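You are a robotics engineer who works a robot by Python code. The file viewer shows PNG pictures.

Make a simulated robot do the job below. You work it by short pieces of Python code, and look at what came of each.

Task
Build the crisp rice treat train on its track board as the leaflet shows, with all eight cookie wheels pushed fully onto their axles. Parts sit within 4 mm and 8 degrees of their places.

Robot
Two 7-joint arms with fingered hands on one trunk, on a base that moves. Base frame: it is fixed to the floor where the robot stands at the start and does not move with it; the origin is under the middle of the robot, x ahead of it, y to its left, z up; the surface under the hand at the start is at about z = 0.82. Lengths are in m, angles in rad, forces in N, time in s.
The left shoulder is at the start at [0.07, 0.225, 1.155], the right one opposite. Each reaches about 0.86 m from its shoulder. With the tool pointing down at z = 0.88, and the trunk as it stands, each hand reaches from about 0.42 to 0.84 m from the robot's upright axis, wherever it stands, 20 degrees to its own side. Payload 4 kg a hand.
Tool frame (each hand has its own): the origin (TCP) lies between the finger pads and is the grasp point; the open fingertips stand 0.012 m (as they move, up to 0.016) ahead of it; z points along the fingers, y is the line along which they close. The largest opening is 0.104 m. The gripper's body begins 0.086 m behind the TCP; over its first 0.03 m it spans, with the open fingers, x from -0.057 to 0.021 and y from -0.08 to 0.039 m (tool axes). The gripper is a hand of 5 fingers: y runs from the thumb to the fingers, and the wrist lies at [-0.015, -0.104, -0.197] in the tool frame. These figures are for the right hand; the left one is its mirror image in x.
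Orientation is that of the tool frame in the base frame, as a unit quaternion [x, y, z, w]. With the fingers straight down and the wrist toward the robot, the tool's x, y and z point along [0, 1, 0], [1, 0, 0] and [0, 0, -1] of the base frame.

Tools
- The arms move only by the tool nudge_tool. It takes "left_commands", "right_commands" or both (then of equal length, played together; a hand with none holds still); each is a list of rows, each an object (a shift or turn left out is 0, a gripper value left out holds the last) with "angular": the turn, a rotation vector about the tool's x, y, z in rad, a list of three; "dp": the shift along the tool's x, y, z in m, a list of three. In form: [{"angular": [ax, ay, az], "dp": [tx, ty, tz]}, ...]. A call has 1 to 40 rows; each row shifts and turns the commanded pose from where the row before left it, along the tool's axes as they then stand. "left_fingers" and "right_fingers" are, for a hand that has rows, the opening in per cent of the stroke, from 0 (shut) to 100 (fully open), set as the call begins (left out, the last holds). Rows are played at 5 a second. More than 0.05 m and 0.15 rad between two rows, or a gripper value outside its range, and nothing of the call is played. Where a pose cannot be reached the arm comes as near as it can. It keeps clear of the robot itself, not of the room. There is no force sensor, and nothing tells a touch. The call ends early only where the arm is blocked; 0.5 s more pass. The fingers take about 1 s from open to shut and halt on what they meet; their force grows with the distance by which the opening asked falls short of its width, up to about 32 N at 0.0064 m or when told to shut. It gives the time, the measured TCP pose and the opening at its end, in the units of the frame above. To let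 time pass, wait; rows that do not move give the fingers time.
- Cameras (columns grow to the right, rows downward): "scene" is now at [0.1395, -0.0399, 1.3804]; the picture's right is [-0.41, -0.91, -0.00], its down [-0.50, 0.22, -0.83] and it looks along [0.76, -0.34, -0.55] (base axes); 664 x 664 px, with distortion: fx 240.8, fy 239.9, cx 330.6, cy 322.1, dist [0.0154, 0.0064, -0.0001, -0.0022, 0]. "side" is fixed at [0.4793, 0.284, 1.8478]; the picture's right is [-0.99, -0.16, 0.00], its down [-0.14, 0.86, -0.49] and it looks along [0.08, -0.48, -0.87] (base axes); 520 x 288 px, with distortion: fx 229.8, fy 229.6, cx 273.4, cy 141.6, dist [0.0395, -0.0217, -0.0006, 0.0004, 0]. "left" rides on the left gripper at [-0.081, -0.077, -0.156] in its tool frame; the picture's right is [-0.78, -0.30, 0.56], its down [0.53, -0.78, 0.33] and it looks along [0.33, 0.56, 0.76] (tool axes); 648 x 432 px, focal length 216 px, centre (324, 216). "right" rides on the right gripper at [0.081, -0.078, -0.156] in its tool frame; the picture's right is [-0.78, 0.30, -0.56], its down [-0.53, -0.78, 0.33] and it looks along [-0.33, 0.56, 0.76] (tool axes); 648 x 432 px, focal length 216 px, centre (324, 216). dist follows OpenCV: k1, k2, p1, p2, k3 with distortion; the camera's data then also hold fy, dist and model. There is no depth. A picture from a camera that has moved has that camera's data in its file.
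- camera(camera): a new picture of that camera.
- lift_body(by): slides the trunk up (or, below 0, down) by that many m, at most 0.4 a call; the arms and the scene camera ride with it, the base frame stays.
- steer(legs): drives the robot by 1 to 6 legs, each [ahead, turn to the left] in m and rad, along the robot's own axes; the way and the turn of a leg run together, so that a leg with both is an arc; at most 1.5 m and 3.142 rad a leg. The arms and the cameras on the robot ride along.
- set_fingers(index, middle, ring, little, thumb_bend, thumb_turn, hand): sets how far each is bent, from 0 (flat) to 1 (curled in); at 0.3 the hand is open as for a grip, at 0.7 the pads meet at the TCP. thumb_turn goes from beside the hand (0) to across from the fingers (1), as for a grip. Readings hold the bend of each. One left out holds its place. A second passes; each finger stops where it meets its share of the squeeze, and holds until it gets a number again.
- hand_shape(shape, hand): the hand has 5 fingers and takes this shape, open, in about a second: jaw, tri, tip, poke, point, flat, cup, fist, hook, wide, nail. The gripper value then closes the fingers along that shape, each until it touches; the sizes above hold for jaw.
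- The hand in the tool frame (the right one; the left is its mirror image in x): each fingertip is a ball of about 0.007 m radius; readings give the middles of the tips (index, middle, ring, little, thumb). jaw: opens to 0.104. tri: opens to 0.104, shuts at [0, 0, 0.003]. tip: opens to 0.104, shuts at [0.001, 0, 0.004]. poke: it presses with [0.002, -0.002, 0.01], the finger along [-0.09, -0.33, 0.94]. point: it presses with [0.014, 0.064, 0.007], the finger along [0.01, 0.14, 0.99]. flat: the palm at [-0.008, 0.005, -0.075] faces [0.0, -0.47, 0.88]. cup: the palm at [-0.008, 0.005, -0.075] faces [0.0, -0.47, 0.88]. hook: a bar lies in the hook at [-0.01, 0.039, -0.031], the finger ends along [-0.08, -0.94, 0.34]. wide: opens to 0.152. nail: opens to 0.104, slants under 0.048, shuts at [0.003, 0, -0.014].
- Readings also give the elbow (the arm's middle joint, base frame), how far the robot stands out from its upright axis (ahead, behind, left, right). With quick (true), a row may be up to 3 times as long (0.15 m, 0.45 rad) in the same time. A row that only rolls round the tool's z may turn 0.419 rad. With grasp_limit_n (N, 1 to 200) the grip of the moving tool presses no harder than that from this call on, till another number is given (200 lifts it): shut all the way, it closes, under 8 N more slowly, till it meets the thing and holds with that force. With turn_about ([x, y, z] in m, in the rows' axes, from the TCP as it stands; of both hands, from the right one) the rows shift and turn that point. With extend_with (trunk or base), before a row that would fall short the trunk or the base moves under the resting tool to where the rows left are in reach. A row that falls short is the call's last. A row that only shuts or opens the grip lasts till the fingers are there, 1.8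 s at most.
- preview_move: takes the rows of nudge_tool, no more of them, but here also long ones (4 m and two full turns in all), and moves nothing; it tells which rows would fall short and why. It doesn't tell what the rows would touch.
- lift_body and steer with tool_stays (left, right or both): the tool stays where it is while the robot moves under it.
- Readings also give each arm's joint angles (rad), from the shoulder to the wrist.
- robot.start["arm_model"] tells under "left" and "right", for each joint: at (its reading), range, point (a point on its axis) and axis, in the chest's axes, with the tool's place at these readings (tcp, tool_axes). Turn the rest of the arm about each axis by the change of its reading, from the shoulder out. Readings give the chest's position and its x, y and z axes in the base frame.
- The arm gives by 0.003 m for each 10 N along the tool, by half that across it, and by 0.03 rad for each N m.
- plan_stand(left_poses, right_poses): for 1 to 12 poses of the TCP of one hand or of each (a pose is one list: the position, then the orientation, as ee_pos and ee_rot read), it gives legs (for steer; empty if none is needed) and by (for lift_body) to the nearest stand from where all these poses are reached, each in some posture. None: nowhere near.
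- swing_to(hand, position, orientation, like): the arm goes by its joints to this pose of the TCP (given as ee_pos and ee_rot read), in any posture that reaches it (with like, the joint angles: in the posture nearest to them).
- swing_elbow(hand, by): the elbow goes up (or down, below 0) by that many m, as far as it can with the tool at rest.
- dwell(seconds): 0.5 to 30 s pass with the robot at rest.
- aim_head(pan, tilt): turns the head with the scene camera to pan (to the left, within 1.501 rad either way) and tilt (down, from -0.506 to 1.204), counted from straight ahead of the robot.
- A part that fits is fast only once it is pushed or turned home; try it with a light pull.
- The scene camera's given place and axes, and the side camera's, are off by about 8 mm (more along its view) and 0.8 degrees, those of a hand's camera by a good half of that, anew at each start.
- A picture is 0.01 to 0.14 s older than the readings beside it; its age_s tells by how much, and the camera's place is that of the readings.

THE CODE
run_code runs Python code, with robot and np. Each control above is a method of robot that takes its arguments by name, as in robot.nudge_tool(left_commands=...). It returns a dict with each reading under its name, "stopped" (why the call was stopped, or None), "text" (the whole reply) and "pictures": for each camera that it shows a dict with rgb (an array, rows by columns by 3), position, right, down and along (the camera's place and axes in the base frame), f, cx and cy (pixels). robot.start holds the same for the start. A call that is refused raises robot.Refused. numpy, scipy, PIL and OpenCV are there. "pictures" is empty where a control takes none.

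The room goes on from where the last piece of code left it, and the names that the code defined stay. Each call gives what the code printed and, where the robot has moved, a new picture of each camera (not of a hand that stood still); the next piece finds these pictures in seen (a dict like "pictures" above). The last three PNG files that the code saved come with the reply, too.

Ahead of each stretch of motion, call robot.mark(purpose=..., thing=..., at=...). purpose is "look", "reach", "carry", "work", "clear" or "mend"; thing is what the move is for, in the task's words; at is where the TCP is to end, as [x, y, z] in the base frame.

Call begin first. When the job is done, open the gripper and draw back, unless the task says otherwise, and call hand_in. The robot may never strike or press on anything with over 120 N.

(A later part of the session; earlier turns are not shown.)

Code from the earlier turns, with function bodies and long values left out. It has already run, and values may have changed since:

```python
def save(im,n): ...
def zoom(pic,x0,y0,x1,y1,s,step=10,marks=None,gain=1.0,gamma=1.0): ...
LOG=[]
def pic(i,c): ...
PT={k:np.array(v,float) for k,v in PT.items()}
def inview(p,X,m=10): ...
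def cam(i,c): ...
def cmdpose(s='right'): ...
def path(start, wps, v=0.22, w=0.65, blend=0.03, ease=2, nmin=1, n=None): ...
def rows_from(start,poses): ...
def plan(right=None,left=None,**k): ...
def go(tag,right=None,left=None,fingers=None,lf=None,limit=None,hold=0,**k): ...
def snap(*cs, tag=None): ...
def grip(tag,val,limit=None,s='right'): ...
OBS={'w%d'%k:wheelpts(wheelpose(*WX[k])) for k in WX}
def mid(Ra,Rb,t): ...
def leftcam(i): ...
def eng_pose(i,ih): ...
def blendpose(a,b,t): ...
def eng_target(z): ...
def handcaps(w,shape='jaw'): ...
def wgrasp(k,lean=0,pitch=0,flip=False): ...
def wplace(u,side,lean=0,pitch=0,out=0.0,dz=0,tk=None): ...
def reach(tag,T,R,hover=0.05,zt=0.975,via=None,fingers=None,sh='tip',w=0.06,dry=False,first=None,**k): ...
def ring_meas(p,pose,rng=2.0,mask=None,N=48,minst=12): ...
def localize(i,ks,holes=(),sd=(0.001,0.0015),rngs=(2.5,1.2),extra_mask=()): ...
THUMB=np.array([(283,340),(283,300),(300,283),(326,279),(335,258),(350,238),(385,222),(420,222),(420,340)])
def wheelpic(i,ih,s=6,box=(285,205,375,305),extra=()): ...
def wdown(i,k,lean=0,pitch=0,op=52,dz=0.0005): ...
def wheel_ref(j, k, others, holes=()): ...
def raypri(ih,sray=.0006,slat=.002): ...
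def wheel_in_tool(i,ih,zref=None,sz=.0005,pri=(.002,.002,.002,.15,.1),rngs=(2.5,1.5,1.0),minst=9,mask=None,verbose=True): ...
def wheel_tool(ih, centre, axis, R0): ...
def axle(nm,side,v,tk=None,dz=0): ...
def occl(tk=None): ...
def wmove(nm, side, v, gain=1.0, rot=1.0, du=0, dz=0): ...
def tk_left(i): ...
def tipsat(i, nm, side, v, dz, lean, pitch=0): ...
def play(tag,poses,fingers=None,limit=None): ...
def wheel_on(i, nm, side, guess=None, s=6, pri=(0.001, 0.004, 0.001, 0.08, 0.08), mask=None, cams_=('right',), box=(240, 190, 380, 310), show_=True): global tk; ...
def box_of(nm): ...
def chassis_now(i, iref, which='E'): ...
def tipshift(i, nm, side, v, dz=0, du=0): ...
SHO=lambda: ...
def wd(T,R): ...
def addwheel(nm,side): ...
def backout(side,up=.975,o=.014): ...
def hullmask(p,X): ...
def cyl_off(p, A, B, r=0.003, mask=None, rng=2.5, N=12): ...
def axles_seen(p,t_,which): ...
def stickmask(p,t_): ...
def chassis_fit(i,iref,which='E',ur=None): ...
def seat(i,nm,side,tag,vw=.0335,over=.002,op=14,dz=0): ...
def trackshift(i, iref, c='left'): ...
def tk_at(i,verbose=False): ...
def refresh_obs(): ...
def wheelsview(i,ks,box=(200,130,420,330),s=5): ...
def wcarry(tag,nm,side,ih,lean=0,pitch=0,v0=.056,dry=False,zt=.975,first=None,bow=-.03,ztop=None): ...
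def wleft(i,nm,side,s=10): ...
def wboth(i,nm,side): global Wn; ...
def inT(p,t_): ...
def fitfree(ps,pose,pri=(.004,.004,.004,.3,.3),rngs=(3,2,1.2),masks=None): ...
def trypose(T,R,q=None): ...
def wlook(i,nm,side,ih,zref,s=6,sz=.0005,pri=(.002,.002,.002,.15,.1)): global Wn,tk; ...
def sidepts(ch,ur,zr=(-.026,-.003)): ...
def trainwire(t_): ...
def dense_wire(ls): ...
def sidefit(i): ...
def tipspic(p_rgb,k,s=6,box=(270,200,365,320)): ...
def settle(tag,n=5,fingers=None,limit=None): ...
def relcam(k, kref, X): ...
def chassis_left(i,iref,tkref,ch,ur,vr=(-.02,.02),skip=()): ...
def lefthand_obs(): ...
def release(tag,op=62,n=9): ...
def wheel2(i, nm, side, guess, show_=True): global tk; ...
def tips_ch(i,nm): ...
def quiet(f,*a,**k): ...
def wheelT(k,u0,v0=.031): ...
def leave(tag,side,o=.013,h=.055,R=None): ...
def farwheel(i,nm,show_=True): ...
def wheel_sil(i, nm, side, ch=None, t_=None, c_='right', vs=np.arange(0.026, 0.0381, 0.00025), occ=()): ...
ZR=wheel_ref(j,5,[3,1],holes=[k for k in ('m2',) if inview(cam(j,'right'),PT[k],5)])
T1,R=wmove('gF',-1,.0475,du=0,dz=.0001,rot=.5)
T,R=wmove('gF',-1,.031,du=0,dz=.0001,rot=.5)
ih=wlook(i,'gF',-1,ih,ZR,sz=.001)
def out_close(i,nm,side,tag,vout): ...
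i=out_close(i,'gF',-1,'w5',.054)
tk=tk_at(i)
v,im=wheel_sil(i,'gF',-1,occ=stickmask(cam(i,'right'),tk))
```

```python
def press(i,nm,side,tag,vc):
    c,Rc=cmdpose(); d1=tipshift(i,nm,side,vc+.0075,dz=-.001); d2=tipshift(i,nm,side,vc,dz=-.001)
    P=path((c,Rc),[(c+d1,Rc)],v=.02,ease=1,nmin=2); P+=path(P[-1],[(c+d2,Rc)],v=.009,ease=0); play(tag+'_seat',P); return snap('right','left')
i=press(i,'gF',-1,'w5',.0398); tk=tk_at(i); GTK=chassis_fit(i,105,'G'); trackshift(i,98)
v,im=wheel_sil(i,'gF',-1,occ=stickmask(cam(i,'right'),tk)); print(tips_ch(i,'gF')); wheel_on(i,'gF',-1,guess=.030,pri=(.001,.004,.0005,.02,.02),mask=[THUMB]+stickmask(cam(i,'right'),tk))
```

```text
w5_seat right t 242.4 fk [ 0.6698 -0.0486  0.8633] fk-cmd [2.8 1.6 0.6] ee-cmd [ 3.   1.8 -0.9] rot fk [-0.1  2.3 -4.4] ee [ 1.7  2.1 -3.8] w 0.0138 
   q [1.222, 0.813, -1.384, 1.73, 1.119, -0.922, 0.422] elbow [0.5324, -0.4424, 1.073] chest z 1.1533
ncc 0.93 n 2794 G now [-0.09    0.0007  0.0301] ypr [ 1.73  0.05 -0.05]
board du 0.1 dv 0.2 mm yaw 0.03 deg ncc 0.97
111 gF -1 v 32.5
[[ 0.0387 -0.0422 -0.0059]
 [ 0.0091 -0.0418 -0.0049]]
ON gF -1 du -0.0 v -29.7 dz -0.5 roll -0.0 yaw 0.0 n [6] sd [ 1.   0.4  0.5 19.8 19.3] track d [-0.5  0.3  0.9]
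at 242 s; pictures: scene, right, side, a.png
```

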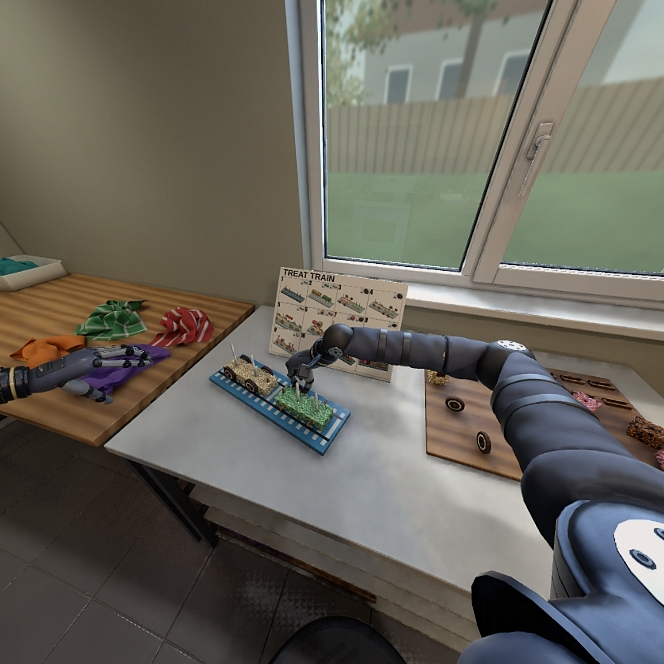

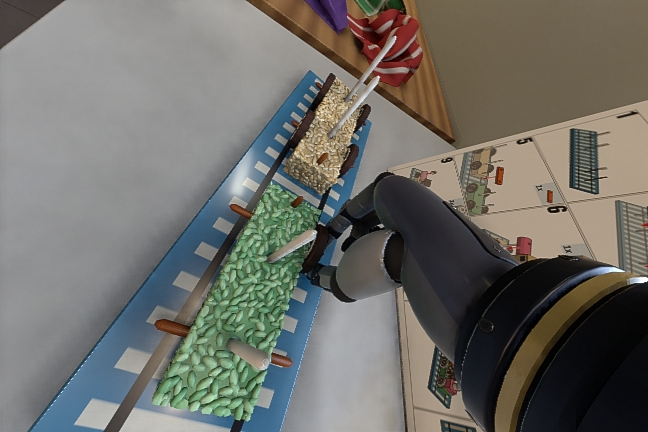

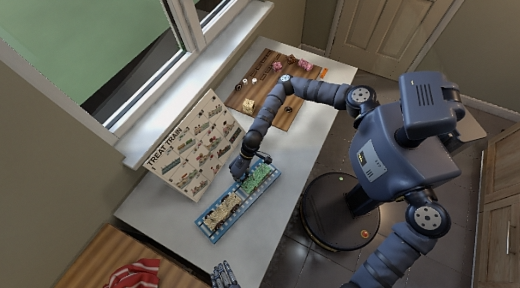

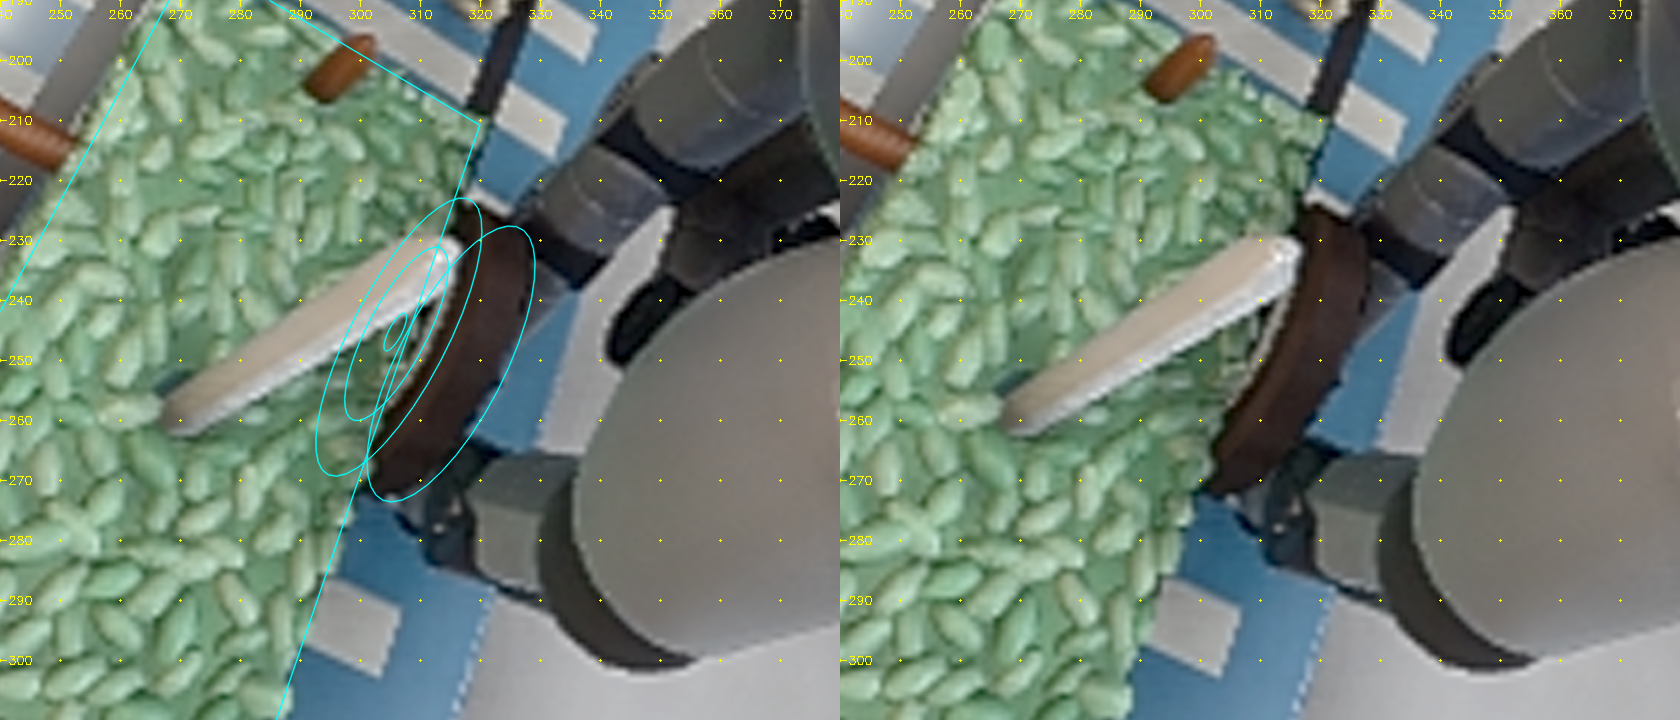

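```python
i=leave('w5_leave',-1,o=.011,h=.04); tk=tk_at(i); GTK=chassis_fit(i,105,'G'); addwheel('gF',-1)
v,im=wheel_sil(i,'gF',-1,occ=stickmask(cam(i,'right'),tk)); save(im,'b.png')
TIPC=np.array([0.0006,0,.0038]); T,R=wgrasp(1,-6,-15); c,Rc=cmdpose()
kw=dict(first=[(np.r_[c[:2]+[-.004,-.05],.945],mid(Rc,R,.08))],via=[(np.array([.59,-.31,.955]),mid(Rc,R,.6))],fingers=52,hover=.045)
reach('w1_hover',T,R,dry=True,**kw)
wp=kw['first']+kw['via']+[(np.r_[T[:2],.93],R),(T+[0,0,.045],R),(T,R)]
print(robot.preview_move(right_commands=rows_from(cmdpose(),plan(wp,blend=.025)['right']))['text'][:200])
```

```text
w5_leave right t 244.1 fk [ 0.6795 -0.0552  0.9041] fk-cmd [0.4 3.  1.4] ee-cmd [-0.9  3.  -0.3] rot fk [ 1.7  0.4 -4.2] ee [ 1.7  2.1 -4.1] w 0.0139 
   q [1.283, 0.834, -1.342, 1.733, 1.204, -0.988, 0.374] elbow [0.5347, -0.4466, 1.0889] chest z 1.1532
ncc 0.91 n 2914 G now [-0.0899  0.0006  0.0301] ypr [ 1.94  0.05 -0.05]
112 gF -1 v 30.8
14 rows
clear mm [('w1', 19.2, 2), ('on_gF-1', 49.1, 2), ('w3', 50.4, 1), ('s3', 56.2, 14)]
ik err 0.0000 margin 0.17 [ 1.05  2.16 -1.43  2.31  1.34 -0.82  0.88] elbow z 1.24
not played
every row is in reach
right fingertips at the last pose, as now bent (base frame): [[0.534, -0.473, 0.846], [0.528, -0.487, 0.899], [0.526, -0.504, 0.907], [0.525, -0.515, 0.912], [0.507, -0.47, 0.855
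at 246 s; pictures: scene, right, side, b.png
```

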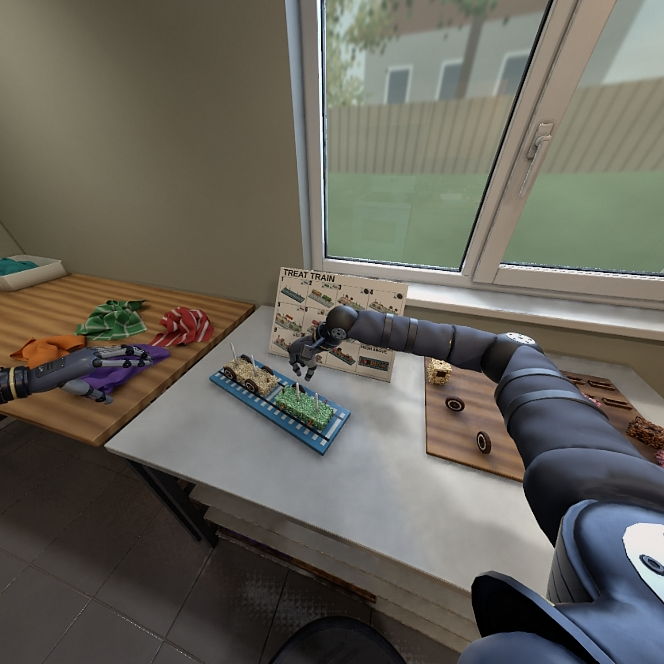

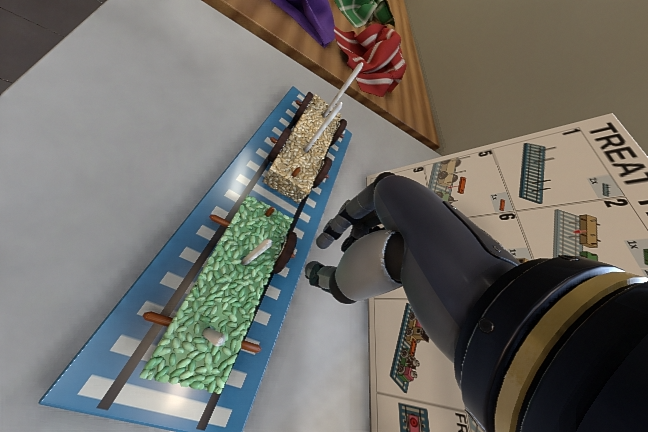

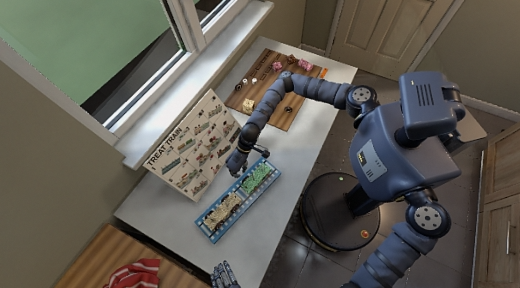

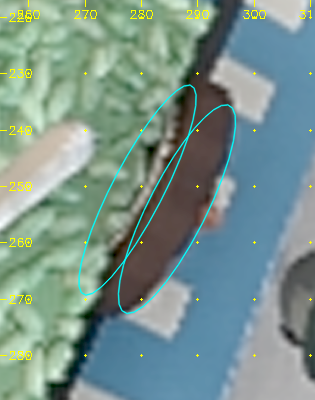

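```python
robot.mark(purpose='reach',thing='cookie wheel',at=T.tolist())
r=reach('w1_hover',T,R,**kw)
i=snap('right'); print(np.array(r['right_fingertips'])[[0,4]])
localize(i,[1,3,6],holes=[k for k in ('m3','roof','cab') if inview(cam(i,'right'),PT[k],5)])
save(wheelsview(i,[1,3],box=(220,130,400,330),s=5),'a.png')
```

```text
14 rows
clear mm [('w1', 19.2, 2), ('on_gF-1', 49.1, 2), ('w3', 50.4, 1), ('s3', 56.2, 14)]
ik err 0.0000 margin 0.17 [ 1.05  2.16 -1.43  2.31  1.34 -0.82  0.88] elbow z 1.24
w1_hover right t 251.2 fk [ 0.5217 -0.4731  0.9007] fk-cmd [2.1 1.7 0.1] ee-cmd [ 2.7  1.7 -0. ] rot fk [3.6 2.6 1.1] ee [2.8 4.  1.4] w 0.0527 
   q [1.237, 2.14, -1.52, 2.309, 1.33, -0.937, 0.845] elbow [0.2099, -0.6519, 1.204] chest z 1.1514
[[-0.0001  0.034   0.0039]
 [-0.0001 -0.0351  0.0033]]
localize [-0.3 -0.1 -0.2  0.4  0.3 -0.1] {1: (45, 0.08), 3: (48, 0.06), 6: (48, 0.12)}
at 252 s; pictures: scene, right, side, a.png
```

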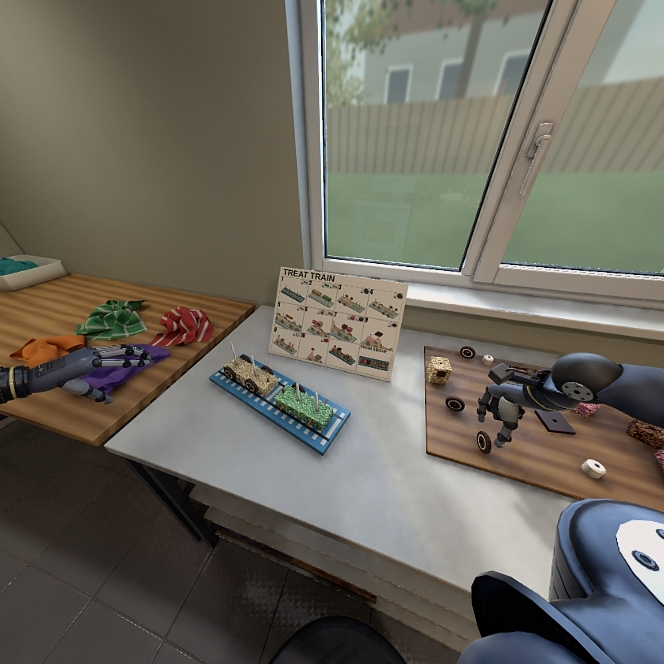

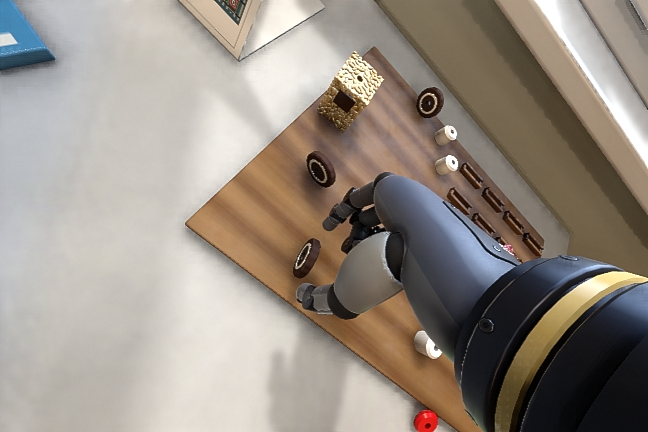

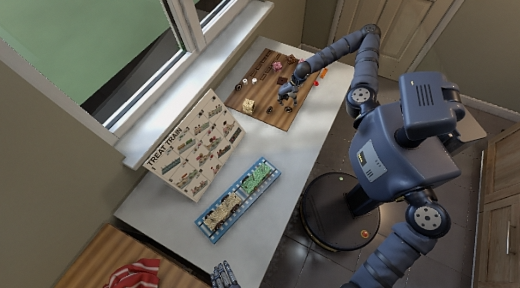

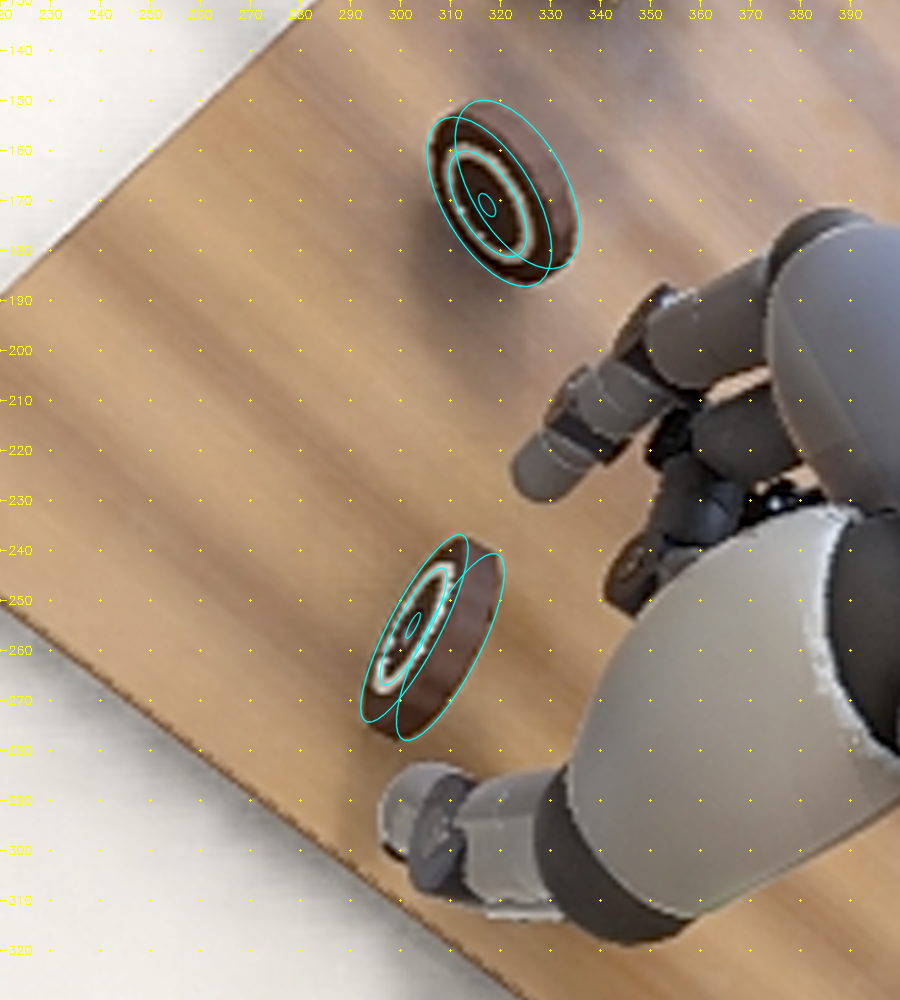

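```python
i1h=i
j,ih=wdown(i,1,-6,-15,op=None,dz=-.0005)
ZR=wheel_ref(j,1,[3,6])
assert abs(ih[0][0])<.002 and abs(ih[0][1])<.003 and abs(ih[0][2]-.004)<.003
r=grip('w1_close',0,14); j=snap('right')
ih=wheel_in_tool(j,ih,ZR); save(wheelpic(j,ih),'a.png')
OBS.pop('w1',None)
wcarry('w1_carry','gR',-1,ih,-6,0,dry=True,bow=.04,zt=.95,ztop=.925)
```

```text
w1_down right t 256.9 fk [ 0.5191 -0.4748  0.8537] fk-cmd [ 2.   1.8 -1.4] ee-cmd [ 1.2  2.4 -2.1] rot fk [5.2 5.8 2.6] ee [3.7 3.4 5.8] w 0.0527 
   q [1.203, 2.086, -1.669, 2.279, 1.168, -0.808, 0.934] elbow [0.2279, -0.6545, 1.2027] chest z 1.1513
[[-0.0001  0.034   0.0039]
 [-0.0093 -0.0037 -0.0474]
 [-0.0001 -0.0351  0.0033]]
wheel in tool mm [ 0.1 -0.8  2.2] axle dir [0.995 0.001 0.104] n 64 mad 0.07 sd [0.2 0.2 0.7 3.2 4.1]
localize [-0.4 -1.  -0.5  1.4  0.5 -0.9] {3: (48, 0.09), 6: (48, 0.1), 1: (48, 0.07)}
static [ 0.  -0.7  2.4]
w1_close right t 258.4 fk [ 0.52   -0.4748  0.8541] fk-cmd [ 2.6  1.9 -0.9] ee-cmd [ 0.8  2.5 -1.9] rot fk [5.2 4.  3. ] ee [3.3 3.5 3. ] w 0.0382 
   q [1.203, 2.086, -1.667, 2.279, 1.168, -0.808, 0.934] elbow [0.2279, -0.6545, 1.2027] chest z 1.1513
   tips [[-0.0001, 0.0265, 0.0038], [-0.0093, -0.0037, -0.0533], [-0.0251, -0.0069, -0.061], [-0.036, -0.0088, -0.0665], [0.0006, -0.0272, 0.0031]] [0.55, 0.97, 0.99, 1.0, 0.56, 1.0]
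wheel in tool mm [-0.8  0.9  1.8] axle dir [ 0.995 -0.002  0.096] n 64 mad 0.08 sd [0.1 0.2 0.5 5.1 5.8]
16 rows
clear mm [('board', 15.0, 14), ('wagon', 17.8, 14), ('on_gF-1', 29.4, 1), ('s2', 42.9, 0), ('s3', 43.8, 15), ('w3', 49.3, 0)]
ik err 0.0000 margin 0.18 [ 0.97  1.04 -1.13  1.91  1.22 -0.94  0.24] elbow z 1.06
held clear mm [('board', 4.2), ('wagon', 10.6), ('on_gF-1', 44.1), ('s3', 50.5)]
not played
every row is in reach
right fingertips at the last pose, as now bent (base frame): [[0.654, -0.102, 0.856], [0.651, -0.135, 0.912], [0.663, -0.147, 0.918], [0.672, -0.153, 0.923], [0.626, -0.147, 0.857]]
at 258 s; pictures: scene, right, side, a.png
```

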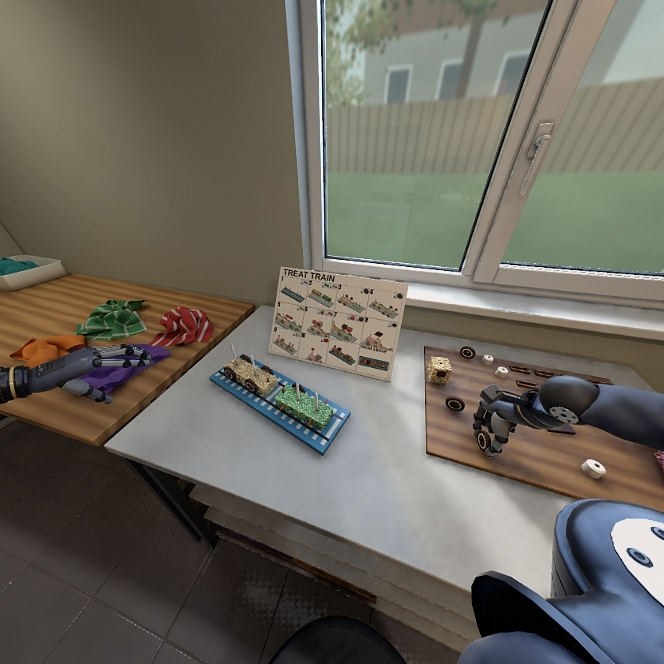

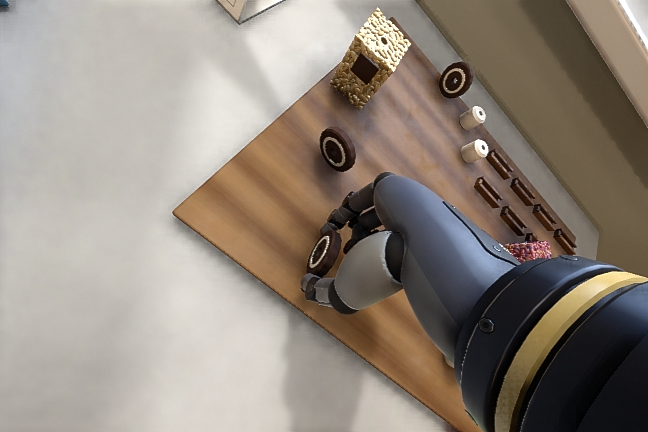

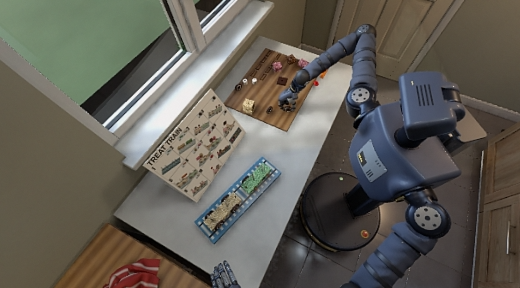

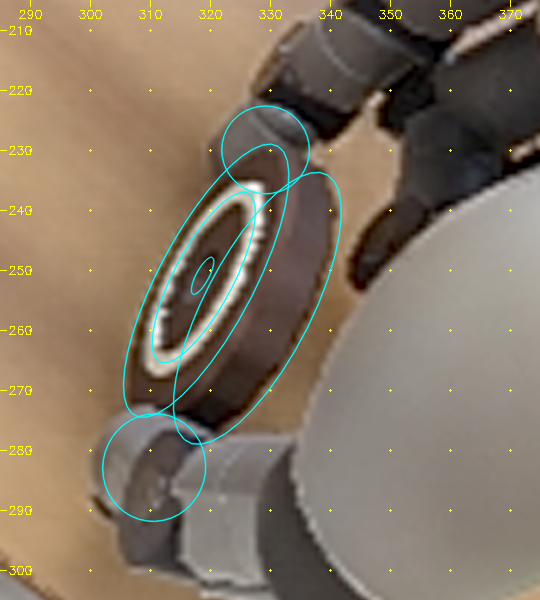

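```python
import dis
r=wcarry('w1_carry','gR',-1,ih,-6,0,bow=.04,zt=.95,ztop=.925)
i=snap('right','left')
print(i,len(LOG))
ih=wlook(i,'gR',-1,ih,ZR)
```

```text
16 rows
clear mm [('board', 15.0, 14), ('wagon', 17.8, 14), ('on_gF-1', 29.4, 1), ('s2', 42.9, 0), ('s3', 43.8, 15), ('w3', 49.3, 0)]
ik err 0.0000 margin 0.18 [ 0.97  1.04 -1.13  1.91  1.22 -0.94  0.24] elbow z 1.06
held clear mm [('board', 4.2), ('wagon', 10.6), ('on_gF-1', 44.1), ('s3', 50.5)]
w1_carry right t 262.2 fk [ 0.6409 -0.1234  0.8612] fk-cmd [ 2.5  3.8 -0.3] ee-cmd [ 1.6  2.3 -0.7] rot fk [2.6 1.6 0.8] ee [2.8 3.3 0.1] w 0.0378 
   q [1.204, 1.066, -1.415, 1.899, 1.272, -0.82, 0.291] elbow [0.4987, -0.5134, 1.0904] chest z 1.1518
116 117
wheel in tool mm [-1.   1.1  1.7] axle dir [ 0.995 -0.001  0.1  ] n 64 mad 0.07 sd [0.1 0.2 0.5 5.1 5.7]
track 116 right n 100 mad 0.09 d mm/mrad [ 0.4  1.3  1.   1.  -2.3  3.7] bias [ 0.21  0.07 -0.28] sd [0.1 0.1 0.1 1.9 1.4 0.5]
wheel vs axle mm: along track 4.3  v -57.1  height -0.3  tilt deg yaw 0.2 roll -0.1
at 263 s; pictures: scene, right, side, a.png
```

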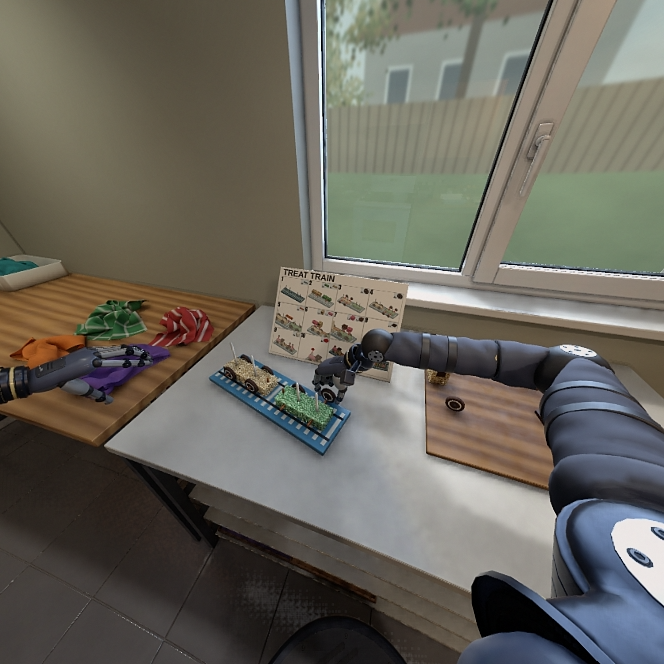

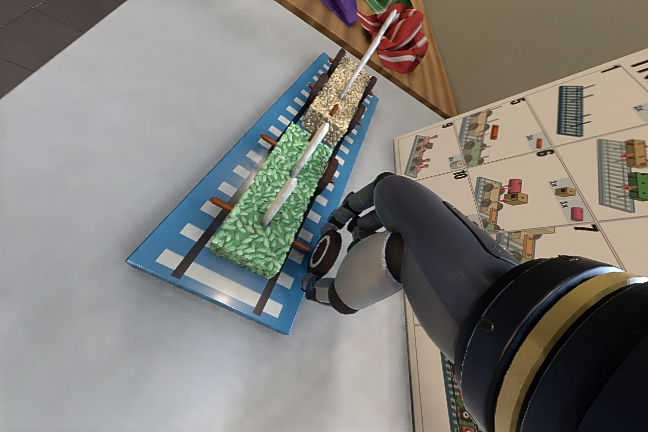

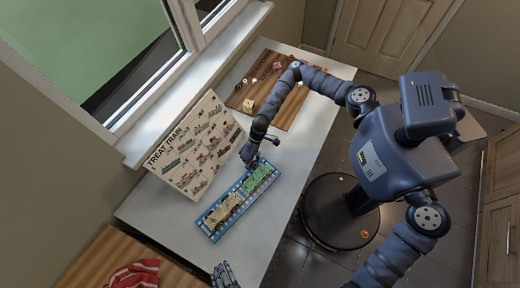

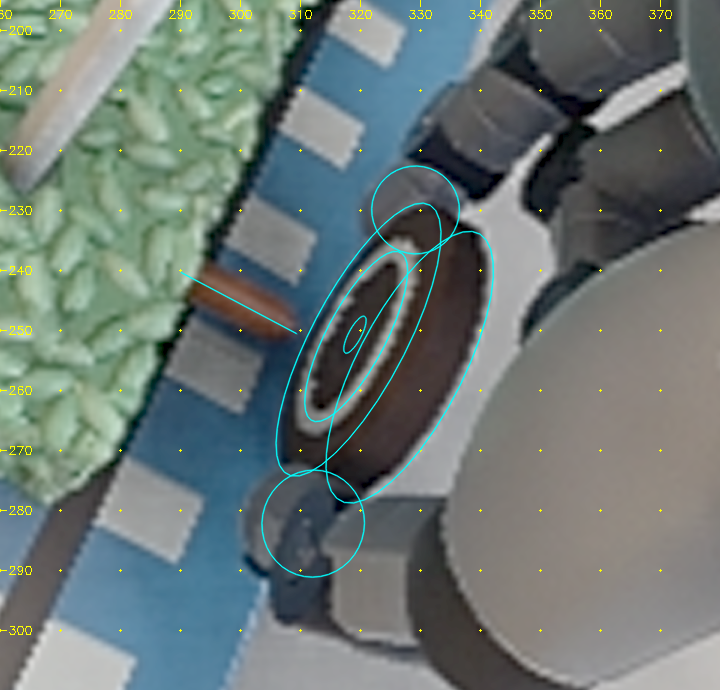

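```python
tg=wmove('gR',-1,.0495); print(tg, cmdpose())
r=go('w1_near',right=[tg],v=.05)
i=snap('right','left')
ih=wlook(i,'gR',-1,ih,ZR)
```

```text
(array([ 0.6297, -0.127 ,  0.8618]), array([[-0.8495,  0.5211, -0.0826],
       [ 0.5187,  0.8535,  0.0506],
       [ 0.0969,  0.0001, -0.9953]])) (array([ 0.6384, -0.1272,  0.8615]), array([[-0.8477,  0.5242, -0.0813],
       [ 0.5218,  0.8516,  0.0502],
       [ 0.0956,  0.0001, -0.9954]]))
w1_near right t 263.6 fk [ 0.6317 -0.124   0.8608] fk-cmd [ 1.8  2.9 -1. ] ee-cmd [ 2.4  3.3 -1.2] rot fk [ 0.5  1.7 -3.8] ee [ 2.2  2.2 -3.5] w 0.0378 
   q [1.197, 1.077, -1.415, 1.934, 1.246, -0.824, 0.325] elbow [0.4952, -0.5192, 1.0906] chest z 1.1518
wheel in tool mm [-1.   1.1  1.6] axle dir [ 0.995 -0.001  0.099] n 60 mad 0.09 sd [0.1 0.2 0.5 5.4 5.9]
track 117 right n 93 mad 0.09 d mm/mrad [-0.3  0.8  0.   1.3 -0.8  2.4] bias [ 0.19  0.06 -0.27] sd [0.1 0.1 0.2 2.  1.4 0.6]
wheel vs axle mm: along track -0.1  v -49.2  height 0.1  tilt deg yaw 0.2 roll -0.0
at 264 s; pictures: scene, right, side, a.png
```

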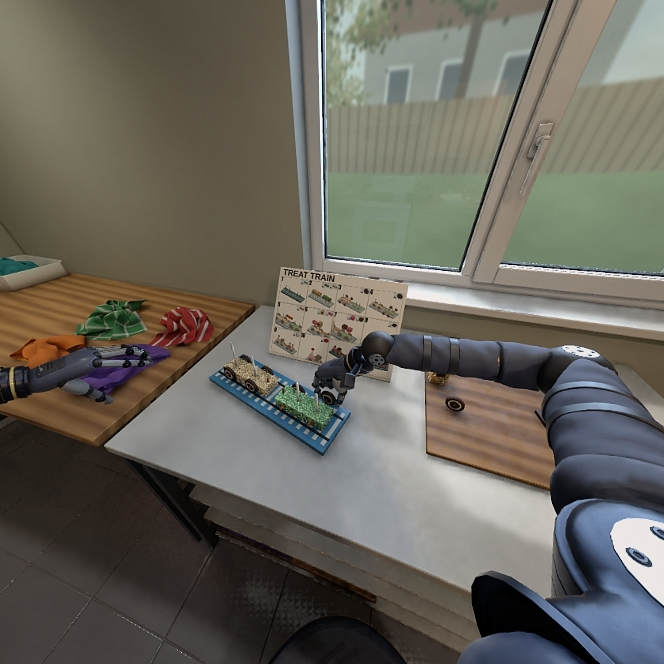

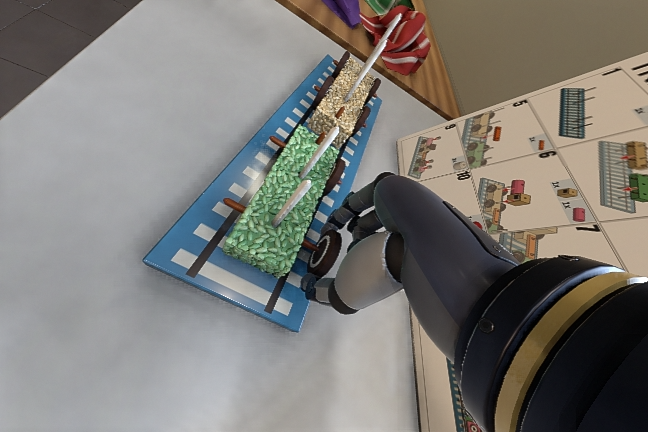

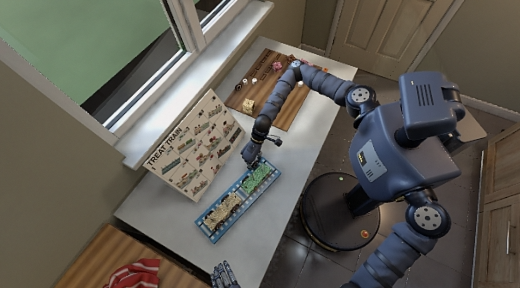

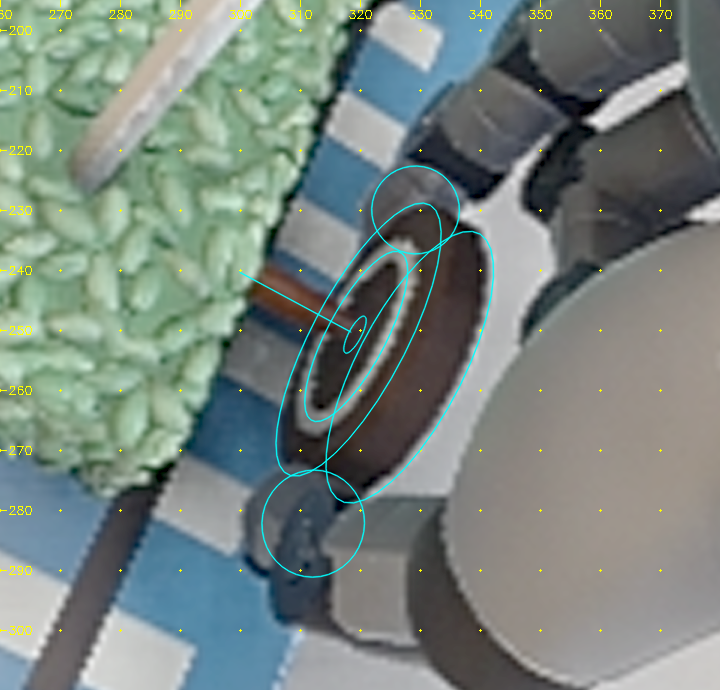

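```python
a,b=wmove('gR',-1,.0475),wmove('gR',-1,.031)
robot.mark(purpose='work',thing='cookie wheel onto wagon rear far axle',at=[float(x) for x in b[0]])
r=go('w1_push',right=[a,b],v=.018)
i=snap('right','left')
ih=wlook(i,'gR',-1,ih,ZR)
print(trackshift(i,98))
```

```text
w1_push right t 266.3 fk [ 0.6177 -0.1156  0.8608] fk-cmd [ 3.4  1.8 -0.8] ee-cmd [ 4.   1.7 -0.7] rot fk [0.7 0.7 0.9] ee [ 0.   1.9 -0.7] w 0.0377 
   q [1.19, 1.066, -1.415, 1.974, 1.201, -0.836, 0.38] elbow [0.4971, -0.5175, 1.0866] chest z 1.1518
wheel in tool mm [-1.   1.1  1.7] axle dir [ 0.996 -0.     0.084] n 42 mad 0.09 sd [ 0.2  0.2  0.5 10.6  7.6]
track 118 right n 100 mad 0.07 d mm/mrad [-0.2  1.   0.4  0.9 -0.8  3.1] bias [ 0.16  0.07 -0.25] sd [0.1 0.1 0.2 2.  1.5 0.6]
wheel vs axle mm: along track -0.5  v -32.9  height -0.3  tilt deg yaw -0.2 roll 0.8
board du 0.1 dv 0.2 mm yaw 0.02 deg ncc 0.98
(array([0.6724, 0.0275, 0.8341]), array([[ 0.5509, -0.8346,  0.    ],
       [ 0.8346,  0.5509,  0.    ],
       [ 0.    ,  0.    ,  1.    ]]))
at 267 s; pictures: scene, right, side, a.png
```

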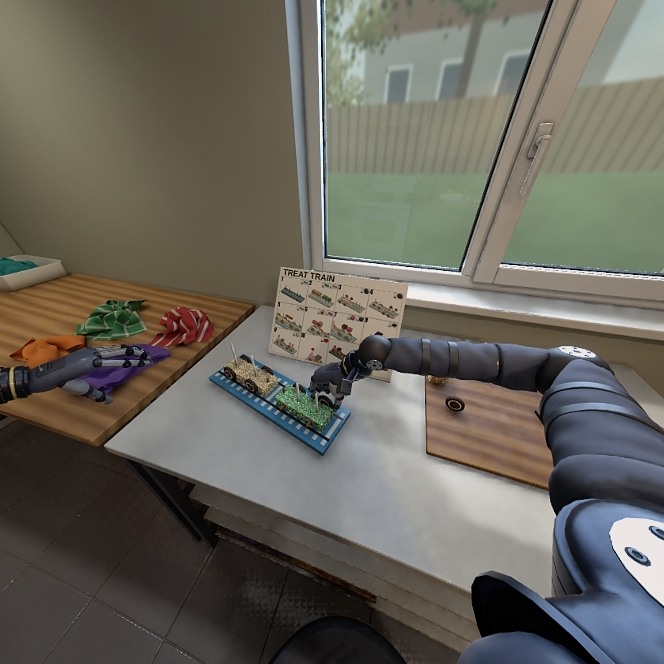

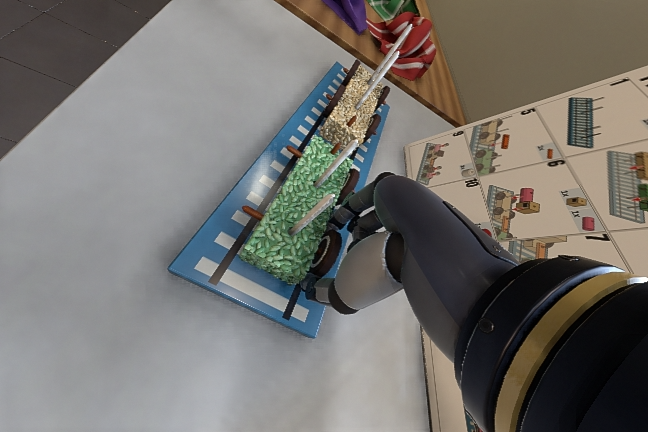

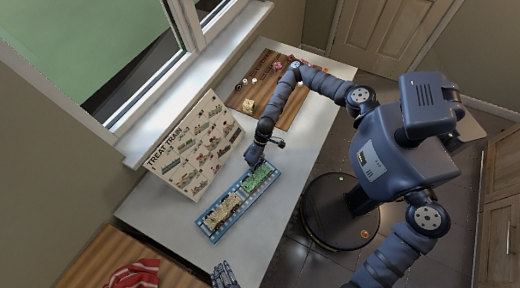

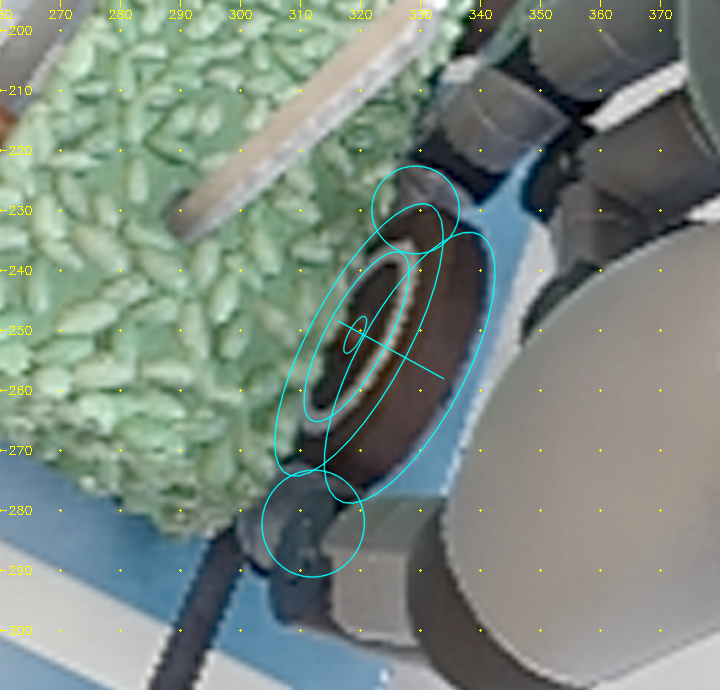

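```python
robot.mark(purpose='work',thing='cookie wheel on wagon rear far axle: let go to press it home',at=[float(x) for x in cmdpose()[0]])
r=release('w1_rel')
i=snap('right','left')
wheelpic(i,ih)
```

```text
w1_rel_open t 270.1 w 0.0655 tips [[-0.0002, 0.0397, 0.0035], [-0.0008, -0.0413, 0.0028]] [0.45, 0.93, 0.95, 0.96, 0.44, 1.0]
at 270 s; pictures: scene, right, side, a.png
```

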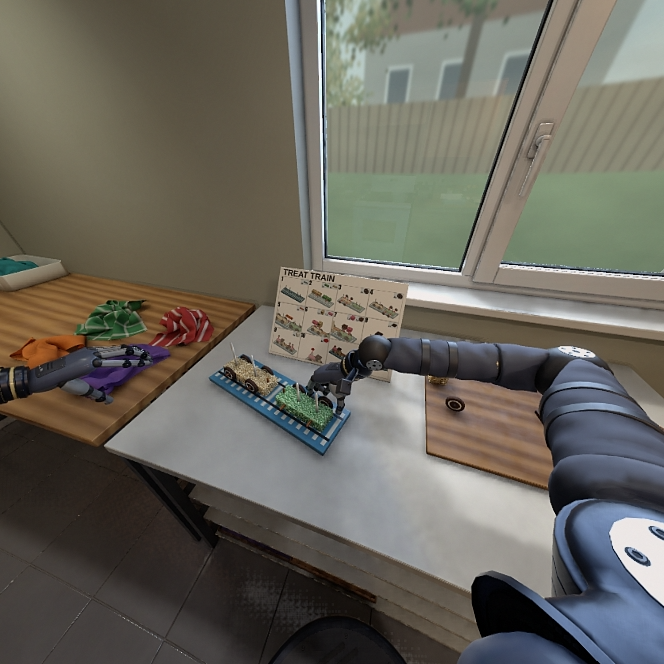

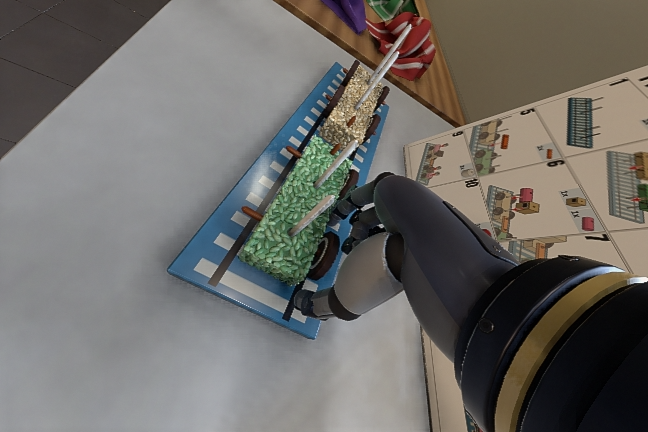

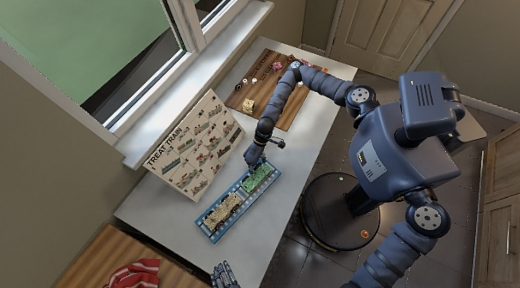

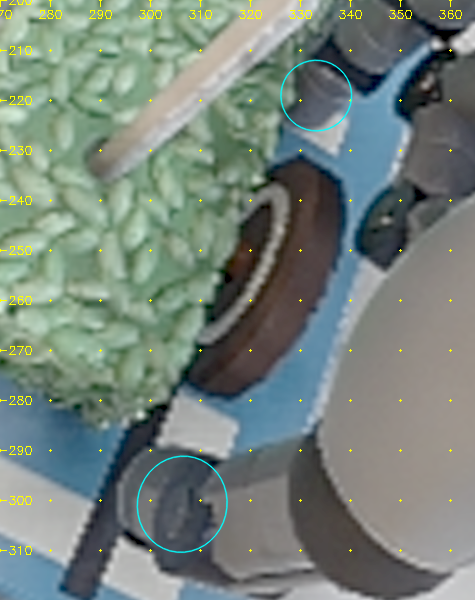

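```python
print(TIPC)
TIPC=np.array([.0006,0,.0038])
o=out_close(i,'gR',-1,'w1',.054)
print(o if not isinstance(o,dict) else '')
```

```text
[0.0006 0.     0.0038]
w1_out right t 271.4 fk [ 0.6366 -0.1268  0.8623] fk-cmd [ 2.3  1.4 -0.5] ee-cmd [ 1.7  2.  -1.1] rot fk [-0.6  1.2  1.1] ee [2.1 1.3 1.1] w 0.068 
   q [1.196, 1.079, -1.405, 1.916, 1.276, -0.826, 0.284] elbow [0.4938, -0.5216, 1.0913] chest z 1.1518
w1_tips t 274.2 w 0.0161 tips [[0.0013, 0.0138, 0.0033], [0.0, -0.0158, 0.0026]] [0.64, 0.93, 0.95, 0.96, 0.64, 1.0]
121
at 274 s; pictures: scene, right, side, a.png
```

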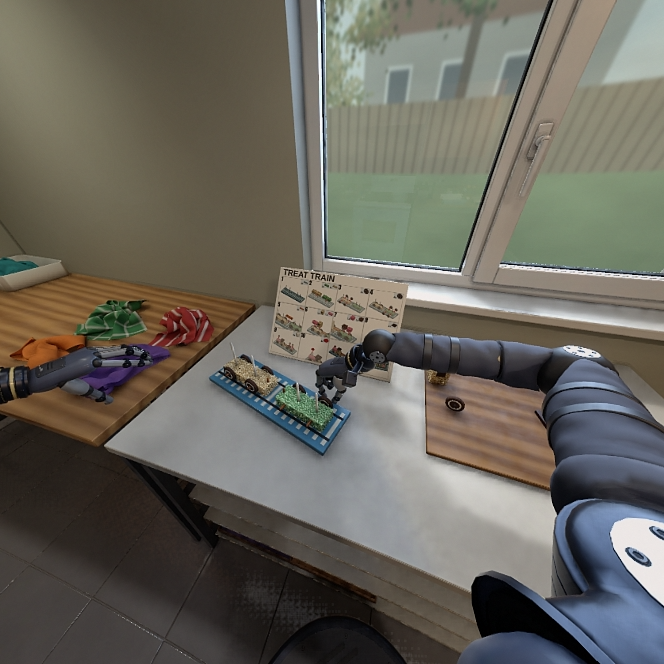

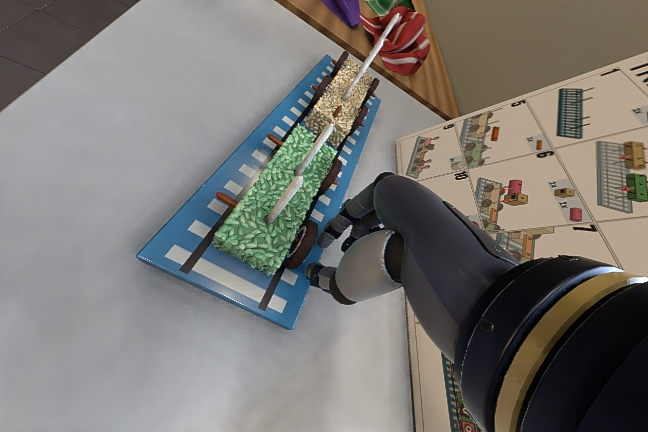

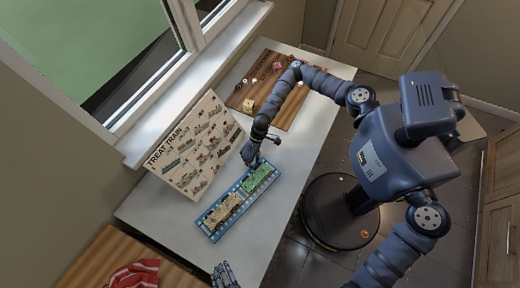

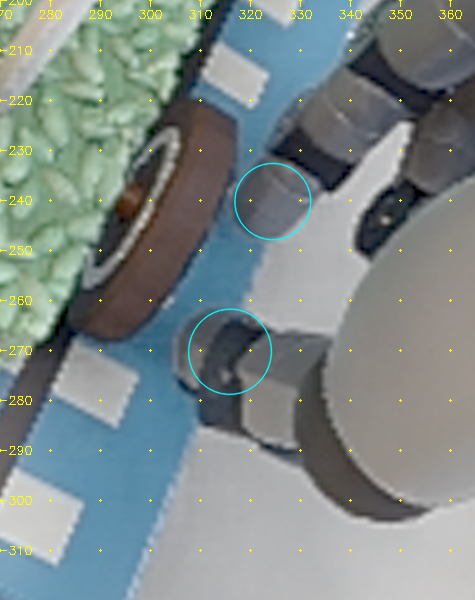

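```python
i=121
o=press(i,'gR',-1,'w1',.0398)
print(o if not isinstance(o,dict) else '')
```

```text
w1_seat right t 276.1 fk [ 0.6263 -0.1182  0.8618] fk-cmd [ 2.3  2.  -0.8] ee-cmd [ 2.4  2.  -0.3] rot fk [0.1 0.7 0.4] ee [ 2.5  3.3 -0.7] w 0.0161 
   q [1.19, 1.065, -1.405, 1.946, 1.23, -0.836, 0.342] elbow [0.4973, -0.518, 1.0892] chest z 1.1518
122
at 276 s; pictures: scene, right, side
```

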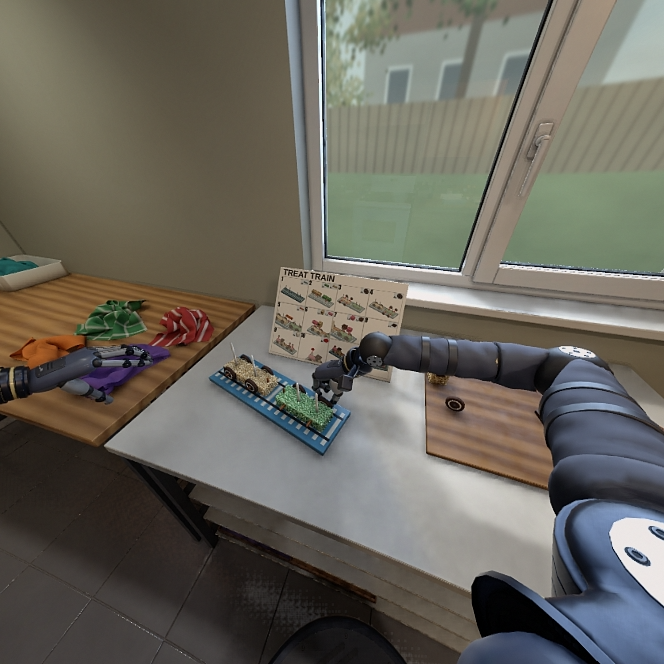

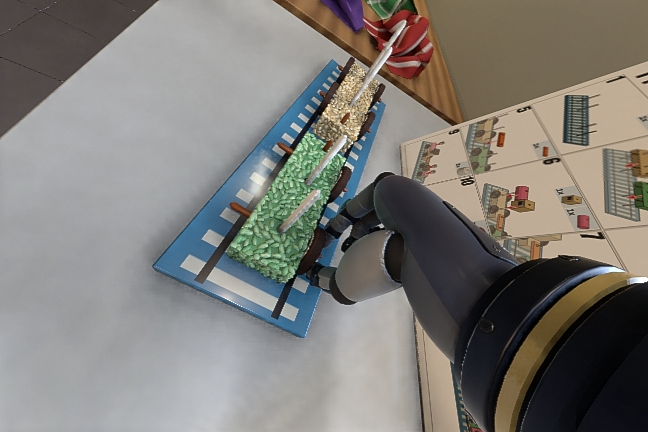

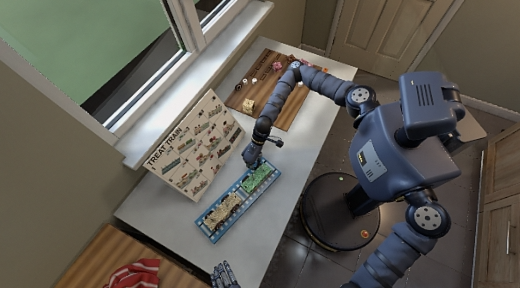

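```python
i=122
print(trackshift(i,98)[0])
print(tips_ch(i,'gR'))
try:
    print(chassis_fit(i,105,'G'))
except Exception as e: print(e)
p=cam(i,'right')
save(zoom(p,270,195,360,305,7),'a.png')
```

```text
board du 0.1 dv 0.2 mm yaw 0.04 deg ncc 0.98
[0.6724 0.0276 0.8341]
[[-0.0448 -0.0403 -0.0066]
 [-0.0742 -0.0406 -0.0053]]
track 122 right n 94 mad 0.09 d mm/mrad [-0.1  0.8  0.   1.1 -0.8  2.3] bias [ 0.19  0.07 -0.26] sd [0.1 0.1 0.2 2.  1.5 0.6]
ncc 0.77 n 2198 G now [-0.0902  0.0006  0.0301] ypr [-0.27  0.05 -0.05]
(array([-0.0902,  0.0006,  0.0301]), array([[ 1.    ,  0.0047,  0.0008],
       [-0.0047,  1.    ,  0.0009],
       [-0.0008, -0.0009,  1.    ]]))
at 276 s; pictures: a.png
```

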